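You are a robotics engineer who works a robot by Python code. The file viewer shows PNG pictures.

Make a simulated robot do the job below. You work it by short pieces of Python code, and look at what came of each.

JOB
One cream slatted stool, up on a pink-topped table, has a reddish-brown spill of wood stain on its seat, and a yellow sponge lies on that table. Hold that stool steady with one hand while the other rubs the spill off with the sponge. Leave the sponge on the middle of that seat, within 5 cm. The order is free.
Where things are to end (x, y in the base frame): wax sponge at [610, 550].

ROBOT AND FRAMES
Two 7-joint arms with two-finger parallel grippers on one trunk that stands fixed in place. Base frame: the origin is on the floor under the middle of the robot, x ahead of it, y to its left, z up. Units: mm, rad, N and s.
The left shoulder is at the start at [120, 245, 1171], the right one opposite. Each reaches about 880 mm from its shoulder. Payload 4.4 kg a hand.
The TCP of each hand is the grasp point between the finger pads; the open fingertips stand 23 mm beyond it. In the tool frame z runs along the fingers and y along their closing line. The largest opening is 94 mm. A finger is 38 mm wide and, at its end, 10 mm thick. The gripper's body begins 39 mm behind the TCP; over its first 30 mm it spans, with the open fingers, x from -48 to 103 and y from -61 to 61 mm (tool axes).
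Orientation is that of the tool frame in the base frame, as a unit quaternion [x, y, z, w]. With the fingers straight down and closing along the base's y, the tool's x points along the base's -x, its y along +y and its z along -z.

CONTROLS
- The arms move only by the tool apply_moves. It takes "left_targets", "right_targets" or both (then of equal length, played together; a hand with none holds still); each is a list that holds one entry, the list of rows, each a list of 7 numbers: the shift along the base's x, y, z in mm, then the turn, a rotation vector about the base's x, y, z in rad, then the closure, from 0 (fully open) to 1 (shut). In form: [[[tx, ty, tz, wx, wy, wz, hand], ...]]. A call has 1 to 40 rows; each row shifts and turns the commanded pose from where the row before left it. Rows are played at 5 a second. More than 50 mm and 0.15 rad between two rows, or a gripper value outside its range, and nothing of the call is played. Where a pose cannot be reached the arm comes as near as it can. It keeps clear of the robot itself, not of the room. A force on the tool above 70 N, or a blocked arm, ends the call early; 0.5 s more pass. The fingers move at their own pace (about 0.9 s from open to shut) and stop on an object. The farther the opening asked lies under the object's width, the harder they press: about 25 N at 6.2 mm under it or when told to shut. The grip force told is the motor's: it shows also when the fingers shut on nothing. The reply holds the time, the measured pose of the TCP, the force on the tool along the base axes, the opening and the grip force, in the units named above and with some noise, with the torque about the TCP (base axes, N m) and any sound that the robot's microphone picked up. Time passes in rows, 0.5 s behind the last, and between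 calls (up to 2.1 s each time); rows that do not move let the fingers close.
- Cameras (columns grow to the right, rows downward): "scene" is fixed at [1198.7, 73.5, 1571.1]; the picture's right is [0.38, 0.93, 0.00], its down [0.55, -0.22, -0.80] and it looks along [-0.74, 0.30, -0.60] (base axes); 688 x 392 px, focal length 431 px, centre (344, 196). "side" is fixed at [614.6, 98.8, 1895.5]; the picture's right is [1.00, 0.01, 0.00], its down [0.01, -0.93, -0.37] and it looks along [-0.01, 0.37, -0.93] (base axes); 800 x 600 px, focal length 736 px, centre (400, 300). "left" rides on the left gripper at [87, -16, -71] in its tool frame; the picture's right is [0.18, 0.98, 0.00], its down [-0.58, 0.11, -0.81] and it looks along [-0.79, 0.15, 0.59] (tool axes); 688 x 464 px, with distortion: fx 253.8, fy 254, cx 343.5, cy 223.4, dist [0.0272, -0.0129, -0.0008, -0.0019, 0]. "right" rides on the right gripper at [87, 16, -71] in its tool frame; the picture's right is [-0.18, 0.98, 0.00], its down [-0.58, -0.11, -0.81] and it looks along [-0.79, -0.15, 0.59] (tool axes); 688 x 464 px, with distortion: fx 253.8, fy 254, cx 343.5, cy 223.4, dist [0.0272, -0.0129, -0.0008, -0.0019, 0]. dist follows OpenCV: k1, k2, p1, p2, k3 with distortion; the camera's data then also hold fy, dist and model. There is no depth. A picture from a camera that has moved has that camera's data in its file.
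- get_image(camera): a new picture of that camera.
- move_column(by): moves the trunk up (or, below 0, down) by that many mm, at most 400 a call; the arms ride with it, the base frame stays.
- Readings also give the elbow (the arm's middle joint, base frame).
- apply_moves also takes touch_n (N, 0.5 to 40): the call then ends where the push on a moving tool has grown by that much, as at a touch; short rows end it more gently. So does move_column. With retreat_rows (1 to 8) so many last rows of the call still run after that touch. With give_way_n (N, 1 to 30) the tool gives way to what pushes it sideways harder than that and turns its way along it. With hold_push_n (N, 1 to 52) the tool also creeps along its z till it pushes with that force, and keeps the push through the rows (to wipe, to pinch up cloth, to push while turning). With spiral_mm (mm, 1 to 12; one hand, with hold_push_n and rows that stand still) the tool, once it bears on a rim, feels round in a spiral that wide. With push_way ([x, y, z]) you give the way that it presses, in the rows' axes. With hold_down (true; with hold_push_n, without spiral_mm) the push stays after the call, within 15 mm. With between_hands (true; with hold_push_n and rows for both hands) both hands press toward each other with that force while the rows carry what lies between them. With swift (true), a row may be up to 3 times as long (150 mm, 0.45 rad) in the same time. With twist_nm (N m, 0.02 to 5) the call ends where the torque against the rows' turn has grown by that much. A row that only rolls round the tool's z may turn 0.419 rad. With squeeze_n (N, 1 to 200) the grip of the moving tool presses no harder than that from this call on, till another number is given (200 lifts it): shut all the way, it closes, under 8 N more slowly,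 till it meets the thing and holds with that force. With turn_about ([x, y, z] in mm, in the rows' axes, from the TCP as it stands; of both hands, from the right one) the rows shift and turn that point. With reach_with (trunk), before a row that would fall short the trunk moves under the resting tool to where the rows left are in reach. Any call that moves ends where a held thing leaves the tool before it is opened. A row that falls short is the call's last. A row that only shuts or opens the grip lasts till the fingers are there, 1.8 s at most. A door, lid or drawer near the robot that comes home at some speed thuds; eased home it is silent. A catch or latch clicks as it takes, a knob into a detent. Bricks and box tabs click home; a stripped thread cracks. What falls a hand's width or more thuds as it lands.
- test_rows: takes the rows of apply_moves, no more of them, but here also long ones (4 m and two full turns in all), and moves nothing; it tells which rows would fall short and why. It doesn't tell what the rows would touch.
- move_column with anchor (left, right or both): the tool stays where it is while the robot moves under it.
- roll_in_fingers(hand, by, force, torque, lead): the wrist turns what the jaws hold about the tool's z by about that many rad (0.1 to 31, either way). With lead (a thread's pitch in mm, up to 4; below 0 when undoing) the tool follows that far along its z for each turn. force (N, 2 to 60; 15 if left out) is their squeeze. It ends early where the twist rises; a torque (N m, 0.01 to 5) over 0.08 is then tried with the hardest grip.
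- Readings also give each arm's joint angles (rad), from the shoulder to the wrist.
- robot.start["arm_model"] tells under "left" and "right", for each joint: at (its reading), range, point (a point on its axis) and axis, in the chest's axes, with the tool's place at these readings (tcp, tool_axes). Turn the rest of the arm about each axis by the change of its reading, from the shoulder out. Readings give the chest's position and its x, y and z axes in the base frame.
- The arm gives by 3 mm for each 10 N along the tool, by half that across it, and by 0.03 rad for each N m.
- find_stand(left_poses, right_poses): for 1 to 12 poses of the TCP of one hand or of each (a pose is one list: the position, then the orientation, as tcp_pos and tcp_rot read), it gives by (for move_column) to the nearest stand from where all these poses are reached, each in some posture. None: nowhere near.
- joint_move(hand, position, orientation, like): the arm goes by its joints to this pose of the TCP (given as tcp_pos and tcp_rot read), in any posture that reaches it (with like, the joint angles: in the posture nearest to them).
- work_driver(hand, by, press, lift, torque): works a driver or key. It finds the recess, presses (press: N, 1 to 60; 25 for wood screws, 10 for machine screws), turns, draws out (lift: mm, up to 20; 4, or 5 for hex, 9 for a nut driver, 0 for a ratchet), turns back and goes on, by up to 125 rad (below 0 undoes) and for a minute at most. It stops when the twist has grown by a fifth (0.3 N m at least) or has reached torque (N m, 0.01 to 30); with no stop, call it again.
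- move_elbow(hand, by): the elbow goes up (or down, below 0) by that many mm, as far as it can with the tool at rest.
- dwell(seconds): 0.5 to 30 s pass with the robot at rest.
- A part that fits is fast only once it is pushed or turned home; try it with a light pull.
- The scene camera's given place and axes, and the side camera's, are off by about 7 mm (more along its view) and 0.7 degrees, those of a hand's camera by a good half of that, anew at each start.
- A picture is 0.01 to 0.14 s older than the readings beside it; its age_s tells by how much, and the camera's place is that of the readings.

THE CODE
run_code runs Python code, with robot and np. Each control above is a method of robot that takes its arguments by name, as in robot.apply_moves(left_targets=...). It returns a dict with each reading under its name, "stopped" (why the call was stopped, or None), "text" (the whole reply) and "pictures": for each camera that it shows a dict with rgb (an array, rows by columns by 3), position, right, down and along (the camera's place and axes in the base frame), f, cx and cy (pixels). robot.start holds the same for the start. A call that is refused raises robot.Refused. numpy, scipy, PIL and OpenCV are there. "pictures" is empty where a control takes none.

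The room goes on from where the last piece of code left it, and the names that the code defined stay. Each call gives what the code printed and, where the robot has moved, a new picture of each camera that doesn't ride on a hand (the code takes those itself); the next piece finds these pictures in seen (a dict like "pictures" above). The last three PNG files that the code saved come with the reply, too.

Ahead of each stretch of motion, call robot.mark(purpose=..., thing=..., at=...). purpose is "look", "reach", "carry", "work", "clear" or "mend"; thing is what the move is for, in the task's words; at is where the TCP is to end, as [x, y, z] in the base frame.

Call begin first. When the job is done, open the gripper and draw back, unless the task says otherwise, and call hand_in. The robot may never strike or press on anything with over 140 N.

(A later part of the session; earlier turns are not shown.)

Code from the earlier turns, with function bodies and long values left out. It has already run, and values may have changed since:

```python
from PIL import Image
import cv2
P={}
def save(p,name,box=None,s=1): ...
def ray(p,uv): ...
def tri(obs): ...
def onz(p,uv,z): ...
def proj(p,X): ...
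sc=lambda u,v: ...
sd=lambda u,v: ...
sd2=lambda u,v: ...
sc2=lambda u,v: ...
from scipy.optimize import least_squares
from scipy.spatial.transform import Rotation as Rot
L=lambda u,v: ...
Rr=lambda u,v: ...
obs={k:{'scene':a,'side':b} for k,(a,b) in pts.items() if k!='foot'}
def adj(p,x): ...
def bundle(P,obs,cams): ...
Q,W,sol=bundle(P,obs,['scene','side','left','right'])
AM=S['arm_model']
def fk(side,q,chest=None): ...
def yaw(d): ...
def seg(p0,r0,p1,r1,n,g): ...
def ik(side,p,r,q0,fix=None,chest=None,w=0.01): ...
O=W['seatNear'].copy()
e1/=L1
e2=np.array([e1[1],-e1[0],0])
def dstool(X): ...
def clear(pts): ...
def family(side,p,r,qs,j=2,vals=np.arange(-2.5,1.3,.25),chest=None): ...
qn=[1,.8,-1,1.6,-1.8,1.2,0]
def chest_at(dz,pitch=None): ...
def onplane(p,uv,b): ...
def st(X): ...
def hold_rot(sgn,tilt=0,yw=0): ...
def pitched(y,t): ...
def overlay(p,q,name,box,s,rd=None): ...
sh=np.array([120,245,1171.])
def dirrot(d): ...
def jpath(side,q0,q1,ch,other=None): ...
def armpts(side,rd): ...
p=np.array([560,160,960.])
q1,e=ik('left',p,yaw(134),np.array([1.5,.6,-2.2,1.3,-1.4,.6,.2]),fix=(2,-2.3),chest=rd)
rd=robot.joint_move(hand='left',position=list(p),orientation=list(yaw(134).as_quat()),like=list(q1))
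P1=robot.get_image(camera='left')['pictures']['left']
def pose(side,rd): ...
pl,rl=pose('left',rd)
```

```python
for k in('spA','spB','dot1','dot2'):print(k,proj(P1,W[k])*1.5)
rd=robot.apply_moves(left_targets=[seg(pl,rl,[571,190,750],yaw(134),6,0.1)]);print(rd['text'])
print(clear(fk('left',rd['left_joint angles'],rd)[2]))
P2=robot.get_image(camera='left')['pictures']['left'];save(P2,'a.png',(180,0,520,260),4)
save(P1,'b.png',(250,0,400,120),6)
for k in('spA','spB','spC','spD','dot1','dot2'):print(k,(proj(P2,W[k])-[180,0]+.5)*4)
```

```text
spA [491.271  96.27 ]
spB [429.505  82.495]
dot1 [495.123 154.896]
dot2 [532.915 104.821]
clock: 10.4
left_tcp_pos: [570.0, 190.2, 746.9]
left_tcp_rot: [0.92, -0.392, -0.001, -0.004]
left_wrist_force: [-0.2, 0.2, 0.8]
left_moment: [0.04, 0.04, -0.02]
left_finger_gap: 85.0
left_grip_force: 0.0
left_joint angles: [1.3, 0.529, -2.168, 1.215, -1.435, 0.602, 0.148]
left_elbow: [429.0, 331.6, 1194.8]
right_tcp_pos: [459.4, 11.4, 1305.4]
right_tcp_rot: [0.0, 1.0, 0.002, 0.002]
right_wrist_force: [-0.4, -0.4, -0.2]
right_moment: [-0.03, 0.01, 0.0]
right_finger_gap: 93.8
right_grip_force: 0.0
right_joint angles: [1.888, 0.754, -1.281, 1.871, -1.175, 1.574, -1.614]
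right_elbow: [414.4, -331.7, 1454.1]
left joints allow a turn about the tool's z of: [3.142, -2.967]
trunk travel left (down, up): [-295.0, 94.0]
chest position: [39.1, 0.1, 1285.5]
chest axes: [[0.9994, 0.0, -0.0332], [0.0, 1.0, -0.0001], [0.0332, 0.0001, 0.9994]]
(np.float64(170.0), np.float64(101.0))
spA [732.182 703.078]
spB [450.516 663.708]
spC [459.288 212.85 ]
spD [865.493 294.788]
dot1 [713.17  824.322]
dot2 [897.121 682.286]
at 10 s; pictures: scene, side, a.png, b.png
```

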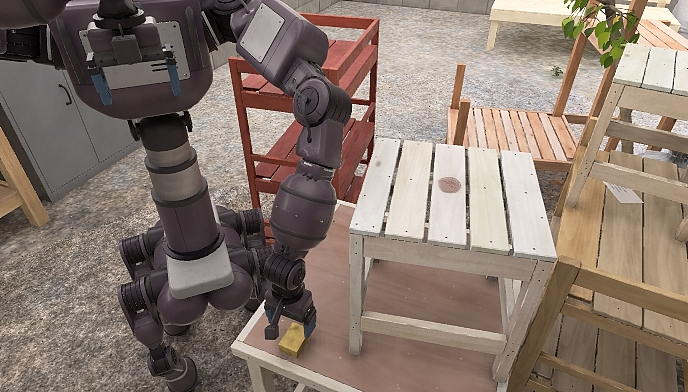

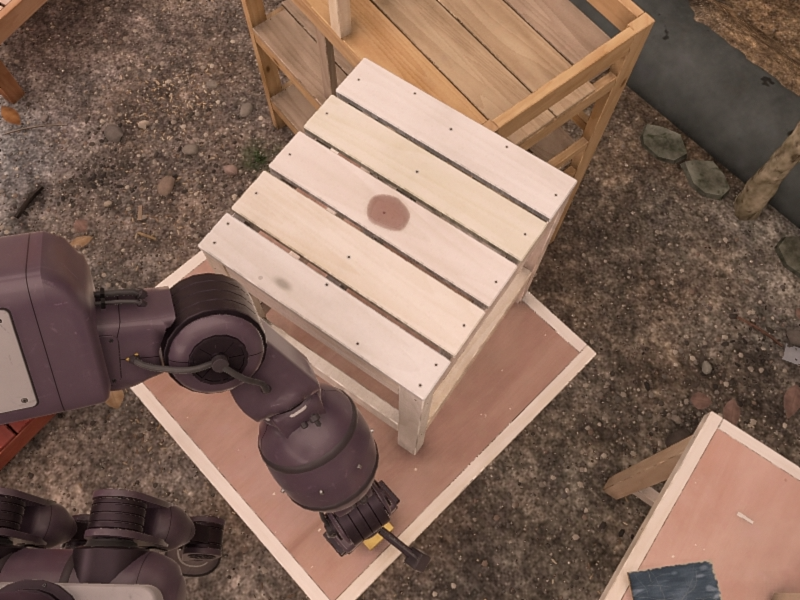

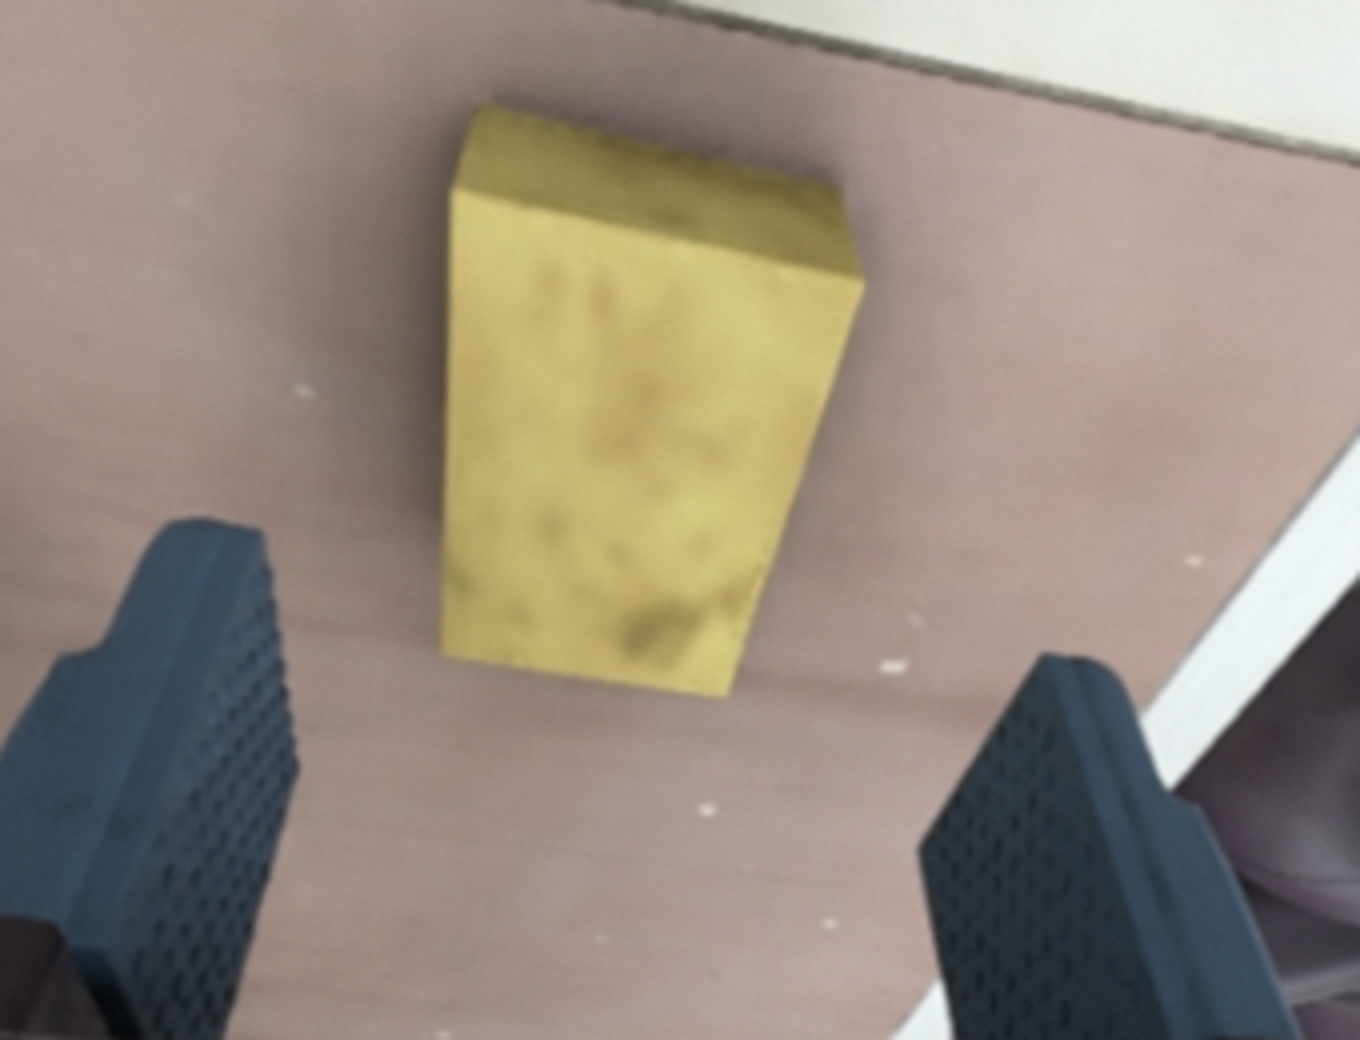

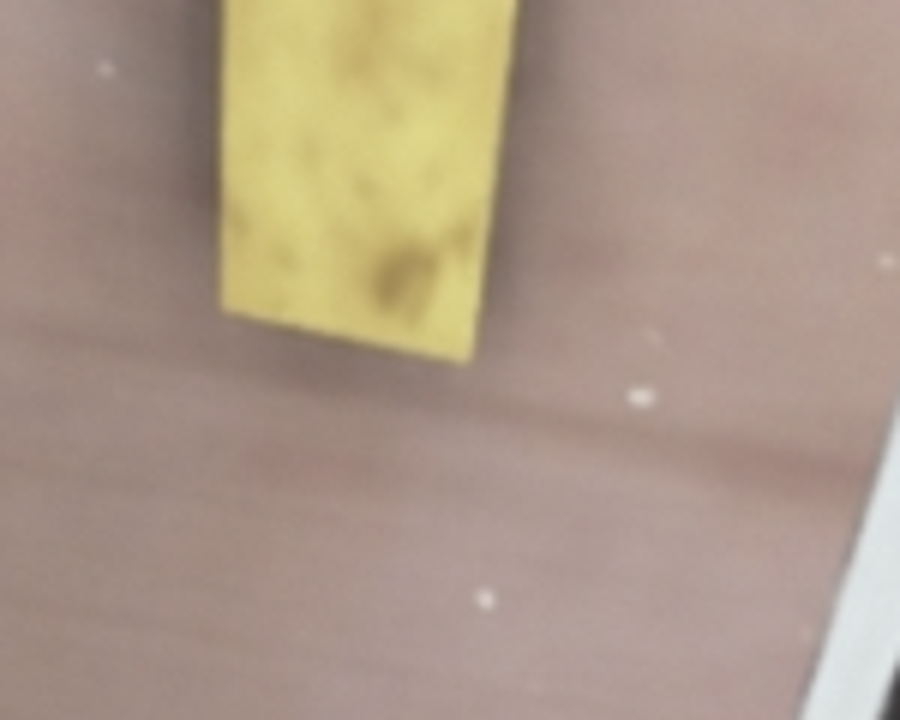

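```python
r2=robot.get_image(camera='left');P3=r2['pictures']['left'];print(r2['text'][:400]);print(P2['position'],P3['position'],P2['along'],P3['along'])
g=lambda p:cv2.cvtColor(p['rgb'],cv2.COLOR_RGB2GRAY)
c2=lambda u,v:(180+u/4-.5,v/4-.5); c1=lambda u,v:(250+u/6-.5,v/6-.5)
o2={k:c2(*v) for k,v in dict(spA=(727,697),spB=(441,655),spC=(452,189),spD=(865,282),dot1=(707,810),dot2=(893,667),spCb=(478,102),spDb=(842,186),dot4=(303,391),dot5=(1193,561)).items()}
a=np.array(list(o2.values()),np.float32)[:,None]
b,stt,err=cv2.calcOpticalFlowPyrLK(g(P2),g(P3),a,None,winSize=(13,13),maxLevel=1);print((b-a)[:,0].round(1).tolist())
for k,v in zip(o2,b[:,0]):obs.setdefault(k,{})['left3']=tuple(map(float,v))
for k,v in dict(spA=(471,363),spB=(221,309),dot1=(485,599),dot2=(640,397),dot4=(105,69),dot5=(886,261)).items():obs[k]['left1']=c1(*v)
obs['spCb']['scene']=sc2(335,524);obs['spDb']['scene']=sc2(174,458)
obs['dot4']['side']=sd2(523,584);obs['dot5']['side']=sd2(72,1001)
P['left1']=P1;P['left3']=P3
def adjc(p,x):
    M=np.c_[p['right'],p['down'],p['along']];return adj(p,np.r_[M@x[:3],M@x[3:]])
mounts=['scene','side','left','right']
def bundle2(P,obs):
    keys=list(obs);X0=np.array([tri([(P[c],uv) for c,uv in obs[k].items()])[0] for k in keys])
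    mk=lambda x:{c:adjc(P[c],x[6*mounts.index(c.rstrip('0123456789')):][:6]) for c in P}
    def res(x):
        r=[];Q=mk(x)
        for i in range(4):
            xi=x[6*i:6*i+6];s=1 if i<2 else .55
            r+=list(xi[:3]/(np.array([4,4,7])*s))+list(xi[3:]/(np.radians(.5)*s))
        for j,k in enumerate(keys):
            for c,uv in obs[k].items(): r+=list((proj(Q[c],x[24+3*j:27+3*j])-uv)/.7)
        return np.array(r)
    s=least_squares(res,np.r_[np.zeros(24),X0.ravel()],x_scale='jac')
    print('rms',np.sqrt(np.mean(s.fun**2)));sdv=np.sqrt(np.diag(np.linalg.inv(s.jac.T@s.jac)))
    for i in range(4):print(mounts[i],s.x[6*i:6*i+3],np.degrees(s.x[6*i+3:6*i+6]))
    W={k:s.x[24+3*j:27+3*j] for j,k in enumerate(keys)}
    for j,k in enumerate(keys):print(k,W[k].round(1),sdv[24+3*j:27+3*j].round(1))
    return mk(s.x),W,s
Q,W,sol=bundle2(P,obs)
spc=np.mean([W['sp'+k] for k in 'ABCD'],0);d=W['spD']-W['spA']+W['spC']-W['spB']
print(spc,np.degrees(np.arctan2(d[1],d[0])),[np.linalg.norm(W['sp'+a]-W['sp'+b]).round(1) for a,b in('AB','BC','CD','DA')])
```

```text
taken
[641.9 139.5 818.7] [641.9 139.5 818.7] [-0.656  0.475 -0.587] [-0.656  0.475 -0.587]
[[-0.20000000298023224, -0.30000001192092896], [0.6000000238418579, 0.10000000149011612], [0.10000000149011612, 0.4000000059604645], [-0.30000001192092896, 0.30000001192092896], [0.10000000149011612, 0.10000000149011612], [0.10000000149011612, -0.10000000149011612], [-0.30000001192092896, -0.4000000059604645], [0.699999988079071, -0.10000000149011612], [-0.8999999761581421, -0.20000000298023224], [0.5, 0.0]]
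rms 0.4575627232166035
scene [-0.417 -3.284 -3.329] [-0.258 -0.33   0.063]
side [ 2.378  2.256 -2.946] [-0.229  0.408 -0.314]
left [ 3.228 -1.582 -0.308] [-0.429 -0.154 -0.246]
right [-0.432 -0.023 -3.063] [ 0.05  -0.241 -0.524]
seatNear [ 649.7  302.2 1054. ] [1.  0.8 2. ]
seatLeft [ 362.6  495.2 1051.9] [1.  1.2 2.5]
seatFar [ 563.4  792.6 1052.7] [1.7 2.2 2.7]
seatRight [ 849.5  598.7 1053.4] [1.6 1.7 2.5]
spill [ 602.1  546.2 1054.9] [1.4 1.7 3. ]
spA [531.5 200.7 683.4] [0.8 0.7 2.2]
spB [568.1 234.3 685.2] [0.7 0.8 2.2]
spC [615.9 184.4 685.3] [0.8 0.8 2.6]
spD [580.4 150.5 685.9] [0.9 0.8 2.4]
dot1 [481.2 237.  657.7] [0.8 0.7 2.2]
dot2 [497.4 180.8 657.9] [0.8 0.7 2.2]
dot3 [650.6 279.4 658.4] [1. 1. 3.]
s1 [ 644.4  318.3 1056.1] [1.  0.8 2. ]
s2 [ 663.   343.5 1055.7] [1.  0.9 2. ]
s3 [ 569.3  368.  1055.7] [1.  0.8 2. ]
s4 [ 528.1  444.  1055.7] [1.1 0.9 2.3]
s5 [ 553.9  482.1 1055.2] [1.1 1.  2.3]
s6 [ 697.1  393.7 1055.9] [1.1 1.  2.1]
s7 [ 737.8  452.  1055.2] [1.2 1.1 2.1]
s8 [ 383.4  498.  1055.6] [1.1 1.3 2.7]
s9 [ 397.7  525.6 1055.7] [1.1 1.4 2.7]
s10 [ 429.9  570.7 1054.9] [1.2 1.4 2.5]
spCb [616.4 183.5 661.1] [1.1 1.4 4.4]
spDb [581.1 150.  660.5] [3.  1.  7.6]
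dot4 [604.8 233.5 658.2] [0.8 1.2 2.8]
dot5 [488.  125.1 656.5] [1.2 0.8 2.3]
[573.981 192.474 684.951] -46.00663219980397 [np.float64(49.7), np.float64(69.1), np.float64(49.0), np.float64(70.2)]
at 10 s; pictures: none, as the robot has not moved
```

```python
pl,rl=pose('left',rd)
robot.mark(purpose="reach",thing="yellow sponge",at=[574,192.5,690])
d=np.array([574,192.5,689])-pl
rows=[[*(d*f),0,0,0,g_] for f,g_ in((.4,.15),(.33,.2),(.2,.2),(.07,.2))]+[[0,0,0,0,0,0,.2],[0,0,0,0,0,0,1]]
rd=robot.apply_moves(left_targets=[np.array(rows).tolist()]);print(rd['text'])
print(clear(fk('left',rd['left_joint angles'],rd)[2]))
P4=robot.get_image(camera='left')['pictures']['left'];save(P4,'a.png',(150,50,550,330),3)
save(robot.get_image(camera='scene')['pictures']['scene'],'b.png',(240,280,380,380),7)
```

```text
clock: 13.5
left_tcp_pos: [575.5, 193.8, 692.5]
left_tcp_rot: [0.919, -0.393, -0.001, -0.005]
left_wrist_force: [-0.6, 0.2, 5.3]
left_mean force: [-0.12, 0.02, 2.65]
left_moment: [0.01, 0.07, -0.03]
left_finger_gap: 15.9
left_grip_force: 24.0
left_joint angles: [1.157, 0.438, -2.11, 0.972, -1.382, 0.611, -0.01]
left_elbow: [406.4, 315.7, 1134.2]
right_tcp_pos: [459.1, 11.2, 1305.2]
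right_tcp_rot: [0.0, 1.0, 0.002, 0.001]
right_wrist_force: [0.6, 0.9, -0.2]
right_mean force: [0.05, -0.21, 0.01]
right_moment: [0.0, 0.0, 0.0]
right_finger_gap: 93.8
right_grip_force: 0.1
right_joint angles: [1.888, 0.754, -1.281, 1.871, -1.175, 1.574, -1.614]
right_elbow: [414.4, -331.7, 1454.1]
left joints allow a turn about the tool's z of: [2.967, -3.142]
trunk travel left (down, up): [-295.0, 94.0]
chest position: [38.8, -0.1, 1285.5]
chest axes: [[0.9995, 0.0, -0.033], [0.0, 1.0, 0.0001], [0.033, -0.0001, 0.9995]]
(np.float64(147.0), np.float64(107.0))
at 14 s; pictures: scene, side, a.png, b.png
```

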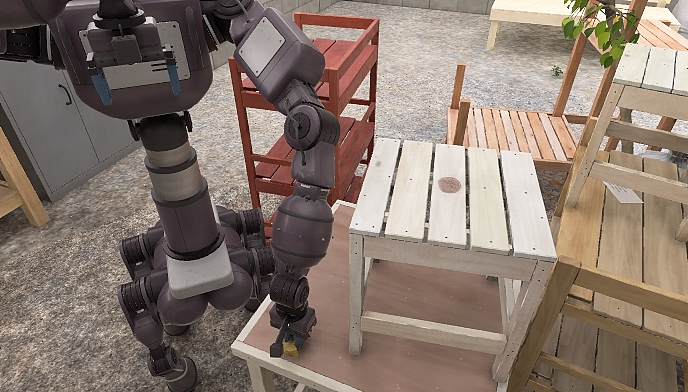

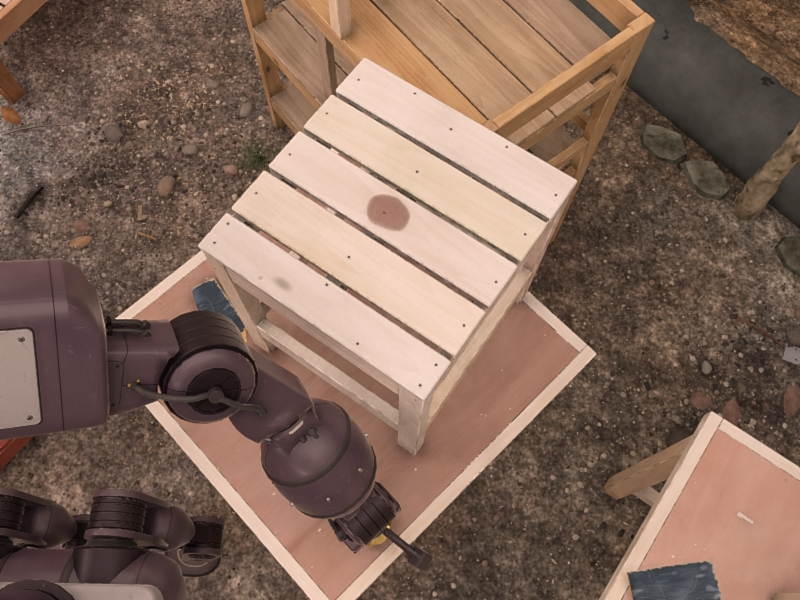

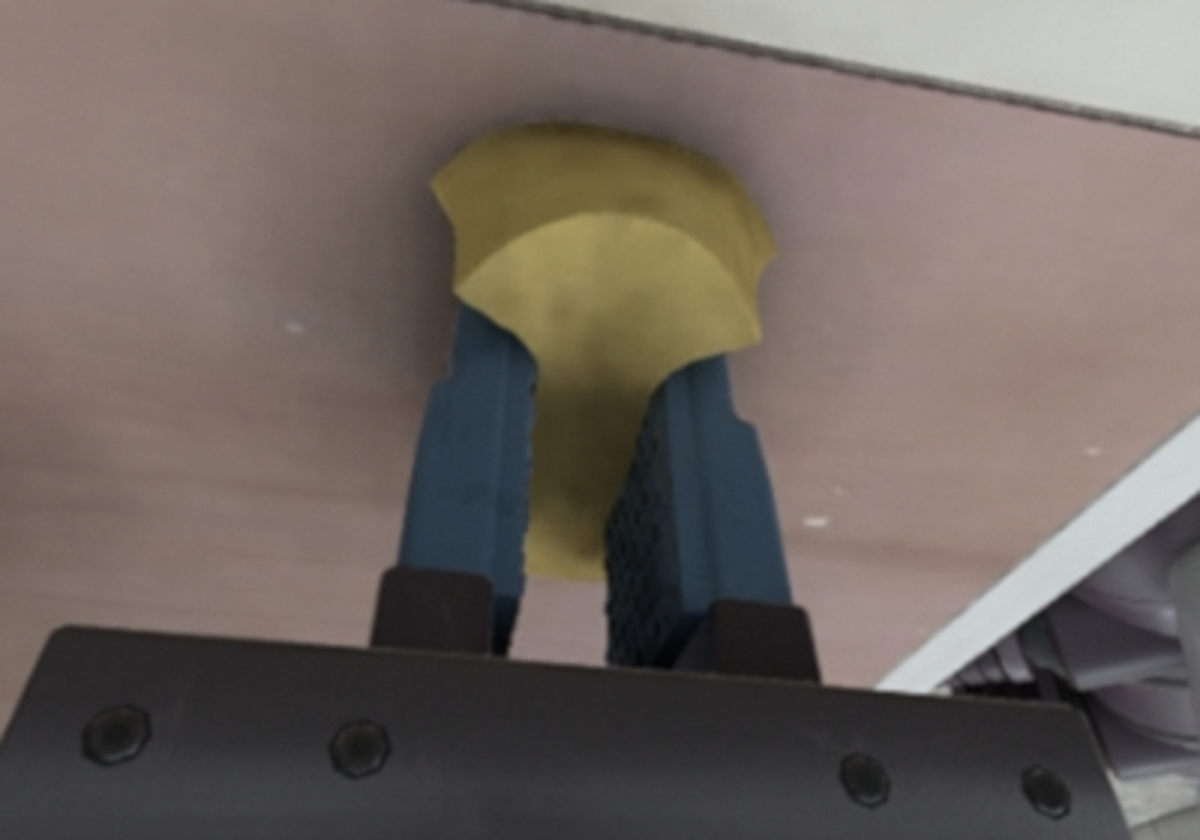

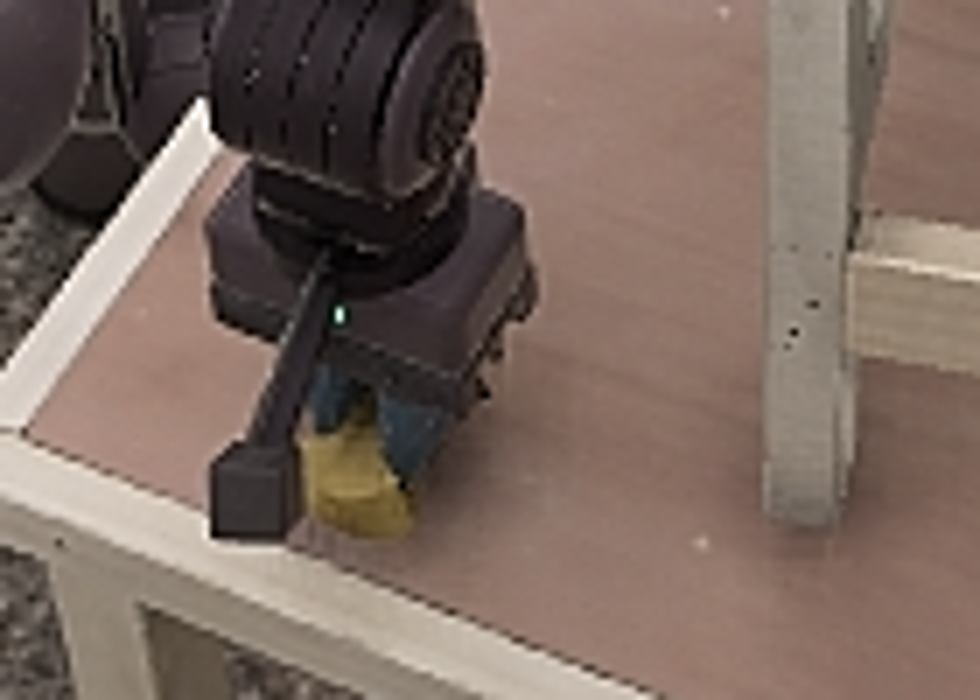

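```python
from scipy.interpolate import PchipInterpolator
from scipy.spatial.transform import Slerp
O=W['seatNear'].copy();O[2]=0
e1=W['seatLeft']-W['seatNear'];e1[2]=0;L1=np.linalg.norm(e1);e1/=L1;e2=np.array([e1[1],-e1[0],0])
ZS=1055.5
def S2B(a,b,z):return O+a*e1+b*e2+[0,0,z]
def seatview(p,q,a0=0,a1=346,b0=0,b1=358,s=3):
    A,B=np.meshgrid(np.arange(a1,a0,-1/s),np.arange(b1,b0,-1/s))
    X=O+A[...,None]*e1+B[...,None]*e2+[0,0,ZS]-q['position']
    c=np.stack([X@q['right'],X@q['down'],X@q['along']],-1);x=c[...,0]/c[...,2];y=c[...,1]/c[...,2]
    k=q.get('dist',np.zeros(5));r2=x*x+y*y;f=1+k[0]*r2+k[1]*r2*r2
    u=(x*f+2*k[2]*x*y+k[3]*(r2+2*x*x))*q['f']+q['cx'];v=(y*f+k[2]*(r2+2*y*y)+2*k[3]*x*y)*q.get('fy',q['f'])+q['cy']
    if 'dist' not in q:u-=.5;v-=.5
    return cv2.remap(p['rgb'],u.astype(np.float32),v.astype(np.float32),cv2.INTER_CUBIC),A,B
im,A,B=seatview(P['side'],Q['side']);Image.fromarray(im).save('a.png')
m=((im[...,0].astype(int)-im[...,1])>45)&(np.hypot(A-175,B-176)<33)
print('spill a',A[m].min(),A[m].max(),'b',B[m].min(),B[m].max())
print('apron',onplane(Q['right'],Rr(668,307),2),onplane(Q['left'],L(708,306),2))
pl,rl=pose('left',rd);pr,rr=pose('right',rd)
N=32;t=np.arange(N+1)
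PL=PchipInterpolator([0,2,7,11,13,15,20,24,32],[pl,pl+[-2,-5,45],[562,170,945],[562,200,1105],[566,260,1150],[572,345,1160],S2B(165,160,1140),S2B(174,176,1110),S2B(174,176,1110)])(t)
sm=lambda x:(lambda y:y*y*(3-2*y))(np.clip(x,0,1))
RL=Slerp([0,1],Rot.concatenate([rl,yaw(146)]))(sm((t-10)/12))
pre=S2B(100,-55,1022)
PR=PchipInterpolator([0,11,17,22,27,32],[pr,pr,[465,50,1265],[485,150,1150],[515,262,1050],pre])(t)
RR=Slerp([0,1],Rot.concatenate([rr,hold_rot(1)]))(sm((t-11)/20))
def mkrows(Pp,Rr_,g):return [[*map(float,Pp[i+1]-Pp[i]),*map(float,(Rr_[i+1]*Rr_[i].inv()).as_rotvec()),g] for i in range(len(Pp)-1)]
rowsL=mkrows(PL,RL,1.0);rowsR=mkrows(PR,RR,0.0)
for r_ in(rowsL,rowsR):print(np.linalg.norm(np.array(r_)[:,:3],axis=1).max(),np.linalg.norm(np.array(r_)[:,3:6],axis=1).max())
qL=np.array(rd['left_joint angles']);qR=np.array(rd['right_joint angles'])
def dls(side,q,p,r,ch):
    rg=np.array(AM[side]['range'])
    for _ in range(8):
        t0,R,_p=fk(side,q,ch);e=np.r_[(p-t0)/1000,(r*Rot.from_matrix(R).inv()).as_rotvec()]
        J=np.zeros((6,7))
        for j in range(7):
            q2=q.copy();q2[j]+=1e-4;t2,R2,_p=fk(side,q2,ch);J[:,j]=np.r_[(t2-t0)/1000,(Rot.from_matrix(R2)*Rot.from_matrix(R).inv()).as_rotvec()]/1e-4
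        q=np.clip(q+J.T@np.linalg.solve(J@J.T+1e-5*np.eye(6),e),rg[:,0],rg[:,1])
    return q
for i in range(1,N+1):
    qL=dls('left',qL,PL[i],RL[i],rd);qR=dls('right',qR,PR[i],RR[i],rd)
    f=dict(rd);f['left_joint angles']=qL;f['right_joint angles']=qR
    if i%2==0:print(i,PL[i].round(),dstool(PL[i]-[0,0,40]).round(),[float(x) for x in clear(fk('left',qL,rd)[2])],dstool(PR[i]).round(),np.linalg.norm(armpts('left',f)[:,None]-armpts('right',f)[None],axis=2).min().round(),qR.round(2))
print(qL)
print(robot.test_rows(left_targets=[rowsL+[[0,0,-25,0,0,0,1],[*(e1*50),0,0,0,1],[*(-e1*100),0,0,0,1]]],right_targets=[rowsR+[[*(e2*22),0,0,0,0]]*3])['text'])
```

```text
spill a 154.66666666667754 196.66666666667516 b 160.33333333334457 191.66666666667612
apron [ 39.1   2.  985.6] [306.9   2.  986.5]
46.522254337631296 0.026630668733997602
35.889281672847375 0.12346955642458098
2 [574. 189. 738.] [137.] [163.0, 102.0] [428.] 330.0 [ 1.89  0.76 -1.28  1.87 -1.17  1.57 -1.61]
4 [569. 180. 811.] [147.] [213.0, 116.0] [428.] 313.0 [ 1.89  0.76 -1.28  1.87 -1.17  1.57 -1.61]
6 [563. 171. 902.] [157.] [281.0, 149.0] [428.] 276.0 [ 1.89  0.76 -1.28  1.87 -1.17  1.57 -1.61]
8 [562. 172. 988.] [157.] [339.0, 184.0] [428.] 240.0 [ 1.89  0.76 -1.28  1.87 -1.17  1.57 -1.61]
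10 [ 562.  188. 1072.] [144.] [378.0, 230.0] [428.] 215.0 [ 1.89  0.76 -1.28  1.87 -1.17  1.57 -1.61]
12 [ 563.  224. 1132.] [118.] [394.0, 264.0] [426.] 235.0 [ 1.88  0.76 -1.28  1.88 -1.18  1.56 -1.61]
14 [ 569.  301. 1157.] [76.] [394.0, 267.0] [412.] 297.0 [ 1.85  0.76 -1.27  1.9  -1.23  1.47 -1.57]
16 [ 577.  388. 1159.] [63.] [389.0, 265.0] [389.] 366.0 [ 1.8   0.76 -1.27  1.95 -1.33  1.32 -1.48]
18 [ 593.  476. 1151.] [55.] [379.0, 257.0] [357.] 424.0 [ 1.73  0.76 -1.27  2.01 -1.52  1.13 -1.34]
20 [ 602.  527. 1140.] [44.] [368.0, 246.0] [299.] 416.0 [ 1.62  0.68 -1.33  2.03 -1.86  0.91 -1.11]
22 [ 603.  540. 1122.] [26.] [361.0, 228.0] [238.] 408.0 [ 1.45  0.56 -1.34  1.99 -2.33  0.8  -0.85]
24 [ 604.  545. 1110.] [14.] [356.0, 216.0] [178.] 363.0 [ 1.23  0.39 -1.29  1.86 -2.76  0.73 -0.71]
26 [ 604.  545. 1110.] [14.] [356.0, 216.0] [126.] 320.0 [ 0.85  0.13 -1.05  1.66 -2.86  0.61 -1.  ]
28 [ 604.  545. 1110.] [14.] [356.0, 216.0] [95.] 290.0 [ 0.55 -0.16 -0.78  1.47 -2.86  0.42 -1.56]
30 [ 604.  545. 1110.] [14.] [356.0, 216.0] [71.] 271.0 [ 0.53 -0.25 -0.73  1.32 -2.86  0.25 -1.68]
32 [ 604.  545. 1110.] [14.] [356.0, 216.0] [55.] 258.0 [ 0.57 -0.28 -0.72  1.24 -2.86  0.2  -1.68]
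[ 1.74   1.376 -2.149  1.321 -1.051  1.11  -0.54 ]
right hand would fall short: row 34, 35 (row 34: the arm would meet the robot's body; short by 23.0 mm and 0.0 rad; the last pose is in reach with the trunk moved by -100.0 mm; with reach_with the robot looks for a place from which the rows are in reach)
at 14 s; pictures: scene, side, a.png
```

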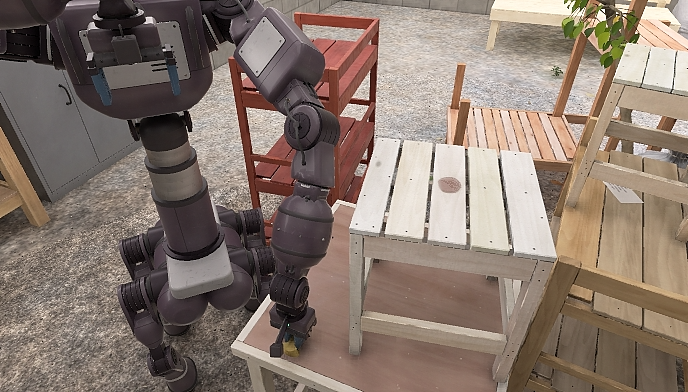

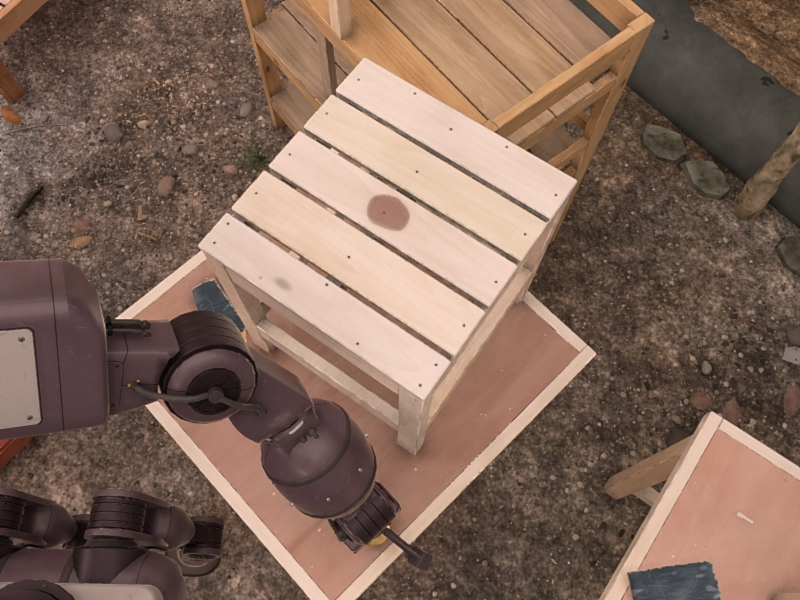

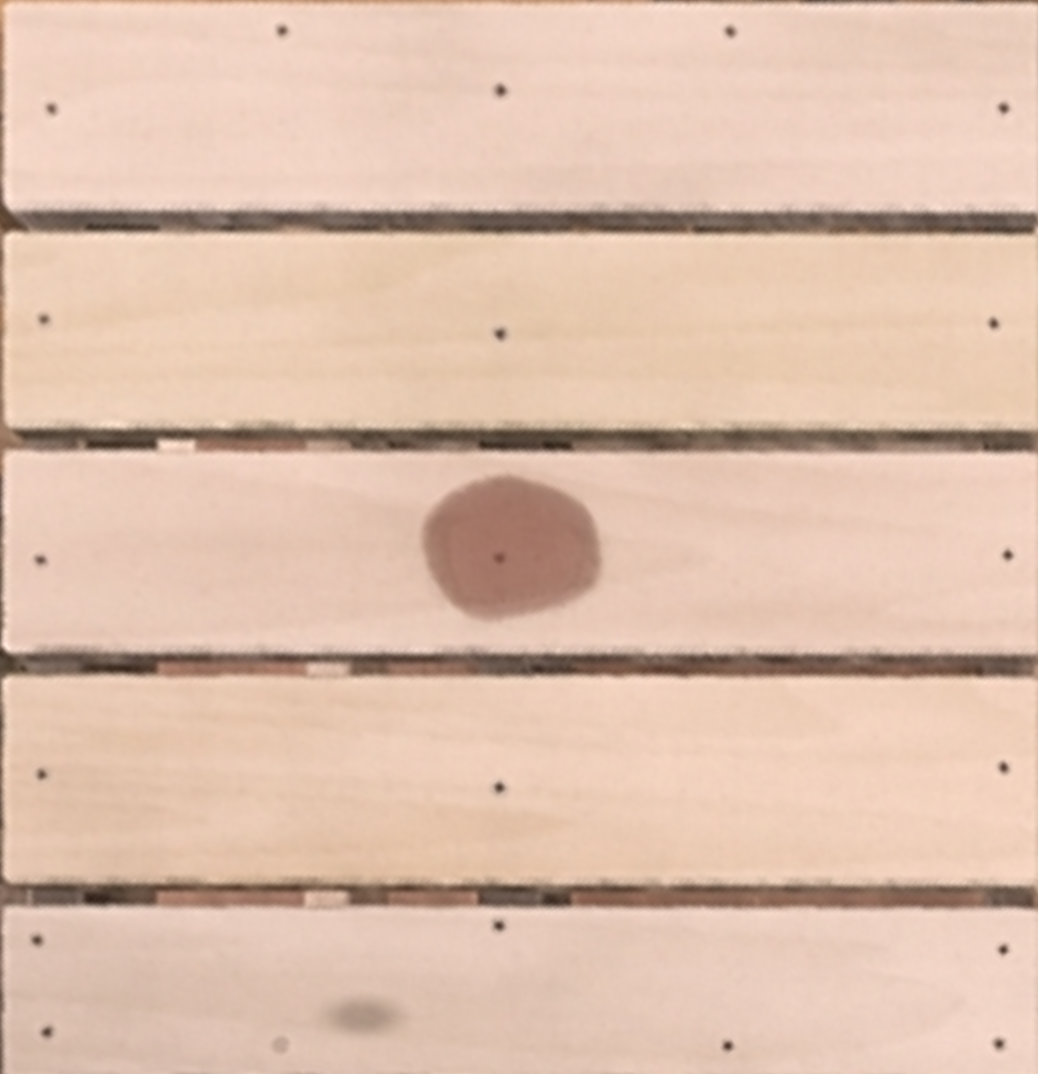

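```python
def rightplan(a,yw=0,mid=((465,50,1265),(490,140,1150)),t0=11,t1=31):
    hr=hold_rot(1,0,yw);pre=S2B(a,-55,1021)
    PR=PchipInterpolator([0,11,17,22,27,32],[pr,pr,mid[0],mid[1],pre-55*e2+[0,0,28],pre])(t)
    RR=Slerp([0,1],Rot.concatenate([rr,hr]))(sm((t-t0)/(t1-t0)))
    return PR,RR,mkrows(PR,RR,0.0)
for a in(68,80):
  for yw in(0,10):
    print(a,yw,'stand',robot.find_stand(right_poses=[[*S2B(a,8,1021),*hold_rot(1,0,yw).as_quat()]])['by'])
    for mid in(((465,50,1265),(490,140,1150)),((510,60,1260),(560,150,1140))):
        PR,RR,rowsR=rightplan(a,yw,mid)
        print('  ',robot.test_rows(left_targets=[rowsL+[[0,0,0,0,0,0,1]]*7],right_targets=[rowsR+[[*(e2*11),0,0,0,0]]*7])['text'])
```

```text
68 0 stand -200.0
   right hand would fall short: row 36 (row 36: the arm would meet the robot's body; short by 9.0 mm and 0.0 rad; the last pose is in reach with the trunk moved by -100.0 mm; with reach_with the robot looks for a place from which the rows are in reach)
   right hand would fall short: row 37 (row 37: the arm would meet the robot's body; short by 12.0 mm and 0.0 rad; the last pose is in reach with the trunk moved by -100.0 mm; with reach_with the robot looks for a place from which the rows are in reach)
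68 10 stand -200.0
   right hand would fall short: row 39 (row 39: the arm would meet the robot's body; short by 9.0 mm and 0.0 rad; the last pose is in reach with the trunk moved by -100.0 mm; with reach_with the robot looks for a place from which the rows are in reach)
   right hand would fall short: row 39 (row 39: the arm would meet the robot's body; short by 9.0 mm and 0.0 rad; the last pose is in reach with the trunk moved by -100.0 mm; with reach_with the robot looks for a place from which the rows are in reach)
80 0 stand -200.0
   right hand would fall short: row 35, 39 (row 35: the arm would meet the robot's body; short by 8.0 mm and 0.0 rad; the last pose is in reach with the trunk moved by -100.0 mm; with reach_with the robot looks for a place from which the rows are in reach)
   right hand would fall short: row 37, 38, 39 (row 37: the arm would meet the robot's body; short by 10.0 mm and 0.0 rad; the last pose is in reach with the trunk moved by -100.0 mm; with reach_with the robot looks for a place from which the rows are in reach)
80 10 stand -200.0
   right hand would fall short: row 39 (row 39: the arm would meet the robot's body; short by 9.0 mm and 0.0 rad; the last pose is in reach with the trunk moved by -100.0 mm; with reach_with the robot looks for a place from which the rows are in reach)
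   right hand would fall short: row 39 (row 39: the arm would meet the robot's body; short by 9.0 mm and 0.0 rad; the last pose is in reach with the trunk moved by -100.0 mm; with reach_with the robot looks for a place from which the rows are in reach)
at 14 s; pictures: scene, side
```

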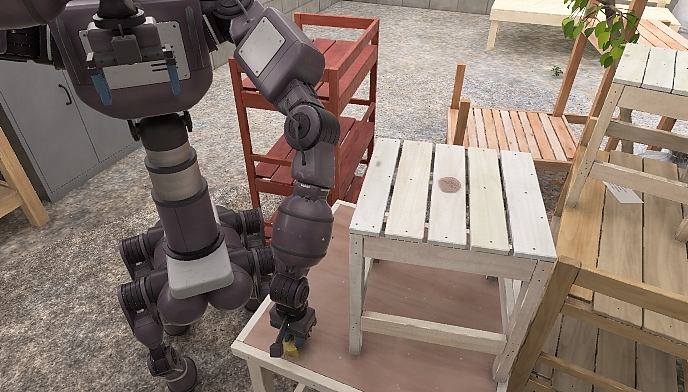

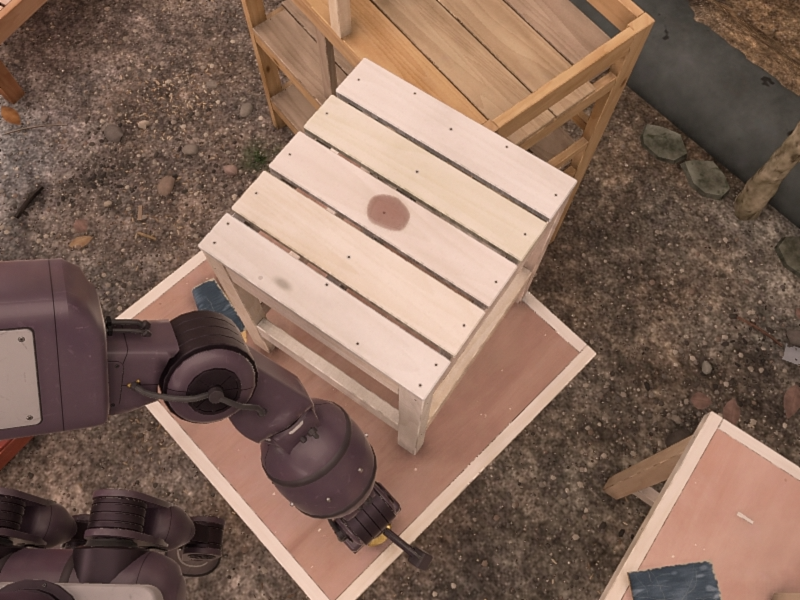

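```python
t2=np.arange(22)
over=S2B(176,176,1145)
PL=PchipInterpolator([0,1,2,7,11,13,15,19,21],[pl,pl+[0,-1,16],pl+[-2,-5,48],[562,170,945],[562,200,1105],[566,260,1150],[572,345,1160],S2B(160,145,1153),over])(t2)
RL=Slerp([0,1],Rot.concatenate([rl,yaw(146)]))(sm((t2-9)/12))
rowsL=mkrows(PL,RL,1.0);print(np.linalg.norm(np.array(rowsL)[:,:3],axis=1).round())
tt=robot.test_rows(left_targets=[rowsL])['text'];print(tt)
assert 'every row' in tt
robot.mark(purpose="carry",thing="yellow sponge",at=list(map(float,over)))
rd=robot.apply_moves(left_targets=[rowsL]);print(rd['text'])
if rd['stopped'] is None and rd['left_finger_gap']>8:
    robot.mark(purpose="reach",thing="cream slatted stool",at=list(map(float,S2B(80,8,1021))))
    rd=robot.move_column(by=-120,anchor='left');print(rd['text'])
P5=robot.get_image(camera='left')['pictures']['left'];save(P5,'a.png',None,1.5)
```

```text
[16. 32. 38. 41. 43. 43. 42. 43. 44. 42. 35. 37. 40. 41. 44. 46. 48. 43.
 32. 21. 15.]
every row is in reach
clock: 18.3
left_tcp_pos: [601.4, 547.5, 1144.0]
left_tcp_rot: [0.957, -0.29, 0.0, 0.004]
left_wrist_force: [-0.6, 1.0, 0.0]
left_moment: [-0.01, 0.0, 0.01]
left_finger_gap: 4.3
left_grip_force: 25.1
left_joint angles: [1.798, 1.403, -2.142, 1.325, -1.051, 1.182, -0.539]
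left_elbow: [275.6, 538.0, 1427.7]
right_tcp_pos: [459.4, 11.5, 1305.3]
right_tcp_rot: [0.0, 1.0, 0.002, 0.001]
right_wrist_force: [-1.0, 0.1, -0.3]
right_moment: [0.03, 0.0, -0.02]
right_finger_gap: 93.8
right_grip_force: 0.0
right_joint angles: [1.887, 0.754, -1.281, 1.871, -1.176, 1.573, -1.614]
right_elbow: [414.4, -331.7, 1454.1]
left joints allow a turn about the tool's z of: [2.443, -3.665]
trunk travel left (down, up): [-295.0, 94.0]
chest position: [38.6, 1.6, 1285.8]
chest axes: [[0.9995, 0.0, -0.0327], [0.0, 1.0, -0.0001], [0.0327, 0.0001, 0.9995]]
at 18 s; pictures: scene, side, a.png
```

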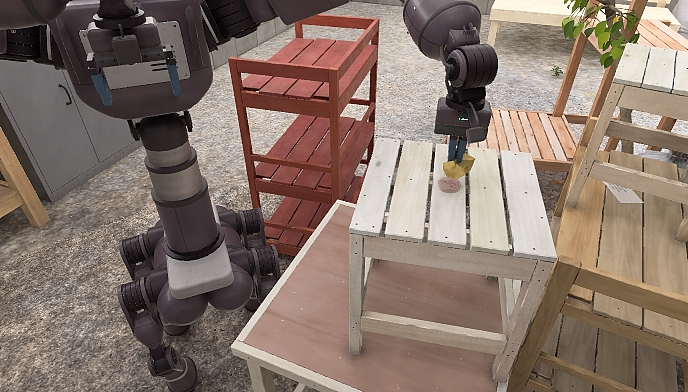

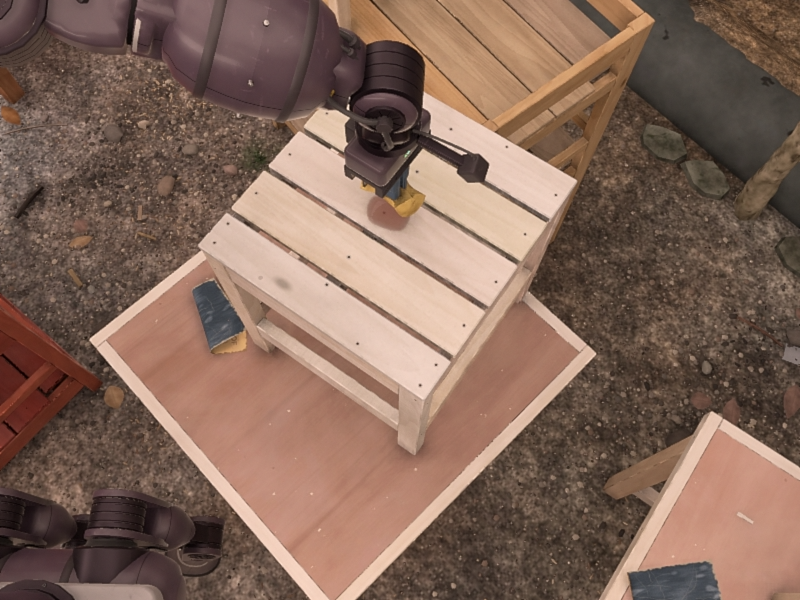

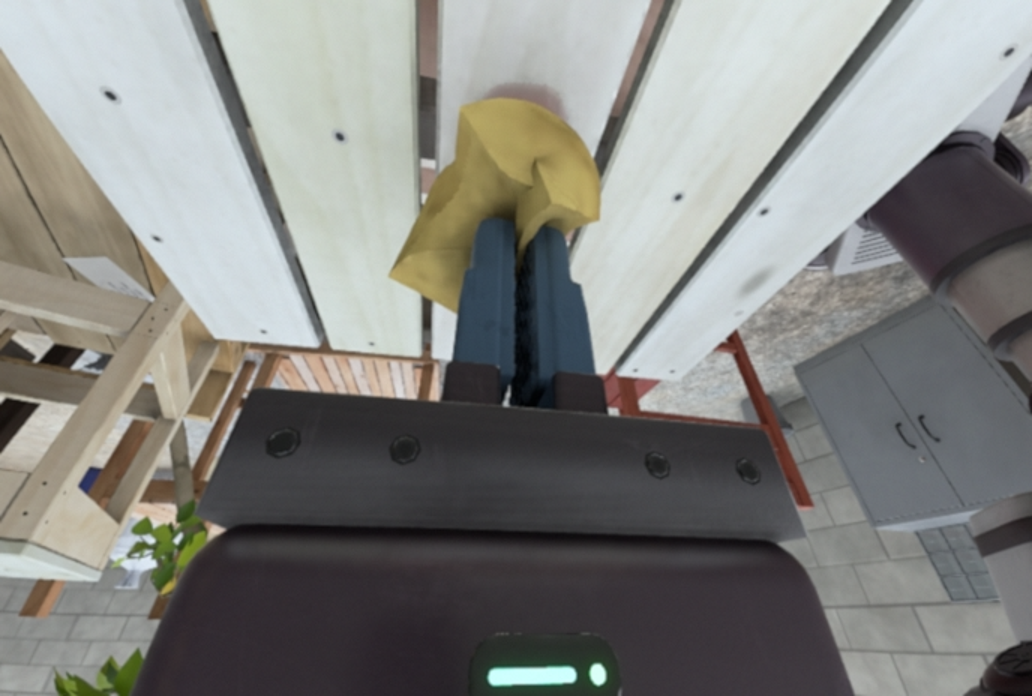

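```python
def snap():return {c:robot.get_image(camera=c)['pictures'][c] for c in('scene','side','left','right')}
mx=lambda c,p:adjc(p,sol.x[6*mounts.index(c):][:6])
V=snap()
save(V['scene'],'a.png',(415,120,505,205),10);save(V['side'],'b.png',(345,150,445,240),10);save(V['left'],'c.png',(230,30,450,280),4)
```

```text
at 18 s; pictures: a.png, b.png, c.png
```

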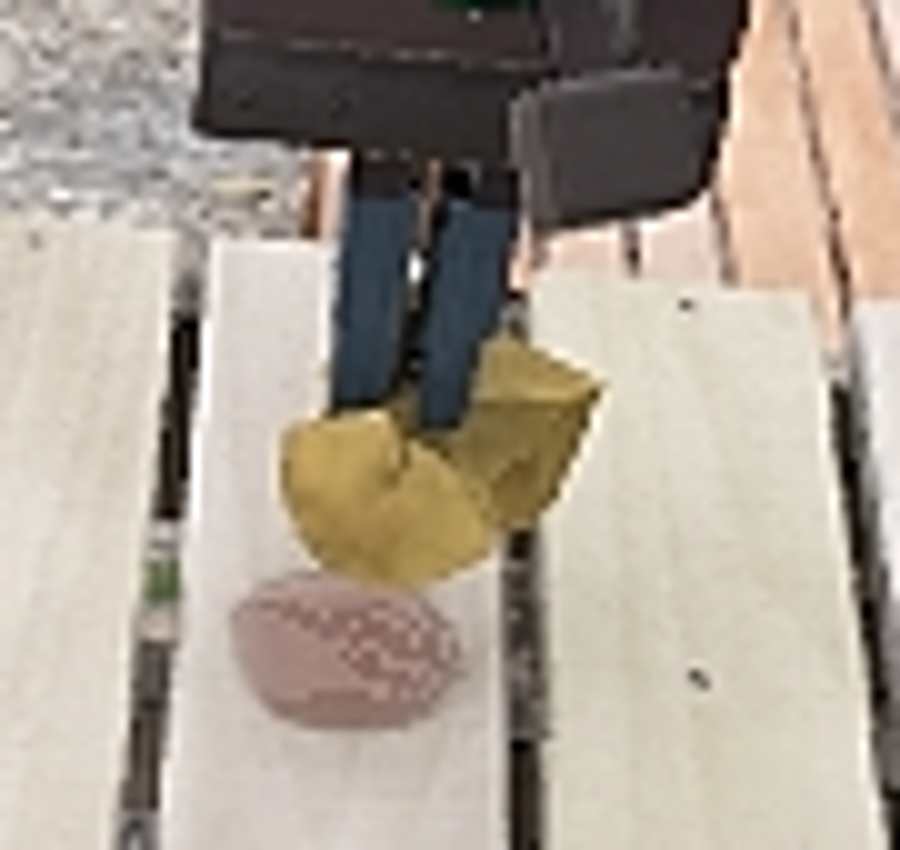

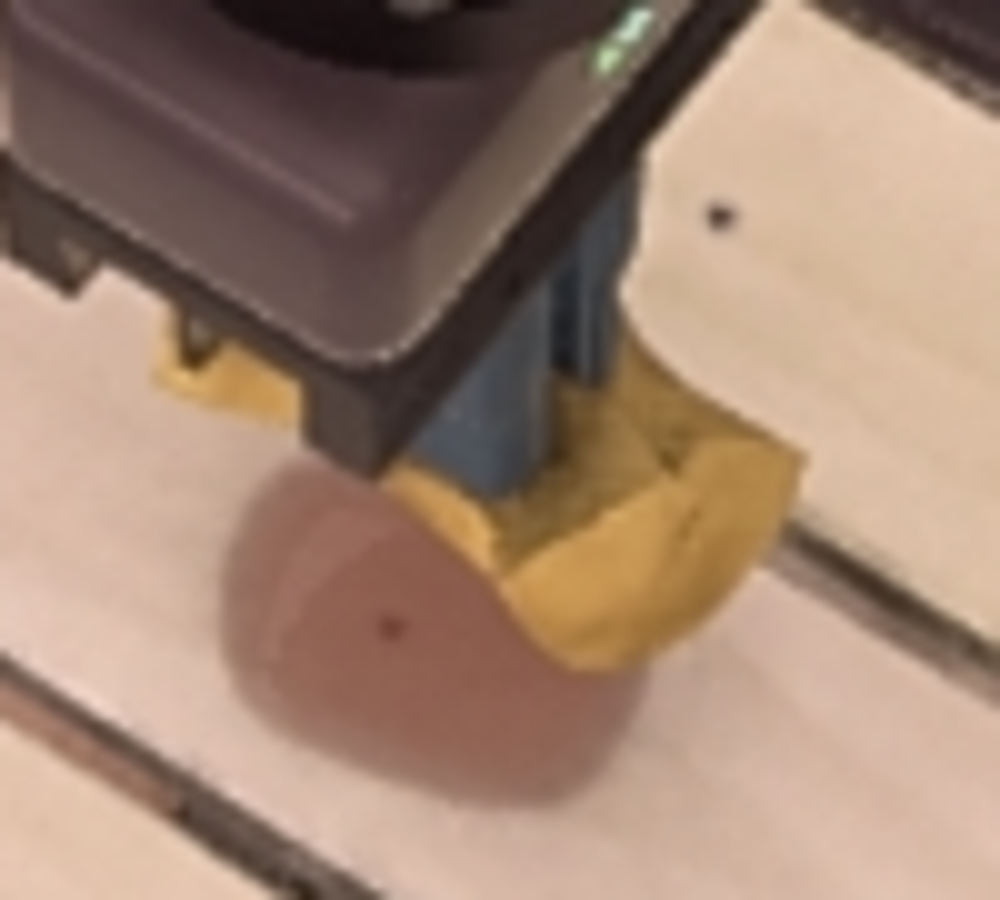

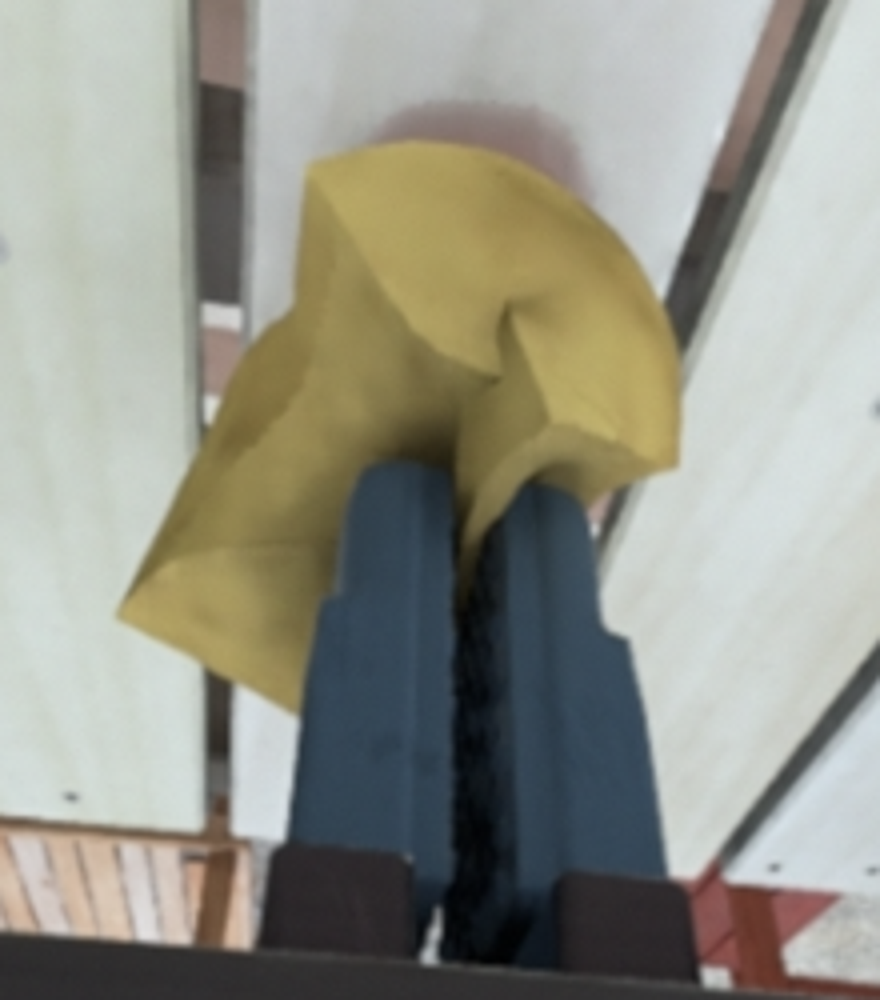

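```python
pl,rl=pose('left',rd)
tg=S2B(256,169,1104)
robot.mark(purpose="mend",thing="yellow sponge",at=list(map(float,tg)))
d=tg-pl
fx=np.diff([0,.2,.5,.78,.94,1,1]);fz=np.diff([0,.05,.2,.45,.7,.9,1])
rows=[[d[0]*a,d[1]*a,d[2]*b,0,0,0,1] for a,b in zip(fx,fz)]+[[0,0,0,0,0,0,1],[0,0,0,0,0,0,.12]]
rd=robot.apply_moves(left_targets=[np.array(rows).tolist()]);print(rd['stopped'],rd['text'][:420])
V=snap()
save(V['scene'],'a.png',(405,110,505,205),9);save(V['left'],'c.png',(180,0,520,300),3.5)
```

```text
None clock: 20.8
left_tcp_pos: [530.5, 583.3, 1105.6]
left_tcp_rot: [0.957, -0.291, 0.001, 0.001]
left_wrist_force: [-0.3, -0.6, 2.7]
left_mean force: [-0.31, -0.82, 2.37]
left_moment: [0.12, -0.1, -0.02]
left_finger_gap: 82.3
left_grip_force: 0.0
left_joint angles: [1.733, 1.587, -2.131, 1.503, -1.164, 1.101, -0.538]
left_elbow: [215.6, 570.7, 1414.9]
right_tcp_pos: [459.2, 10.9, 1305.2]
right_tcp_rot: [0.0, 1.0, 0.002,
at 21 s; pictures: scene, side, a.png, c.png
```

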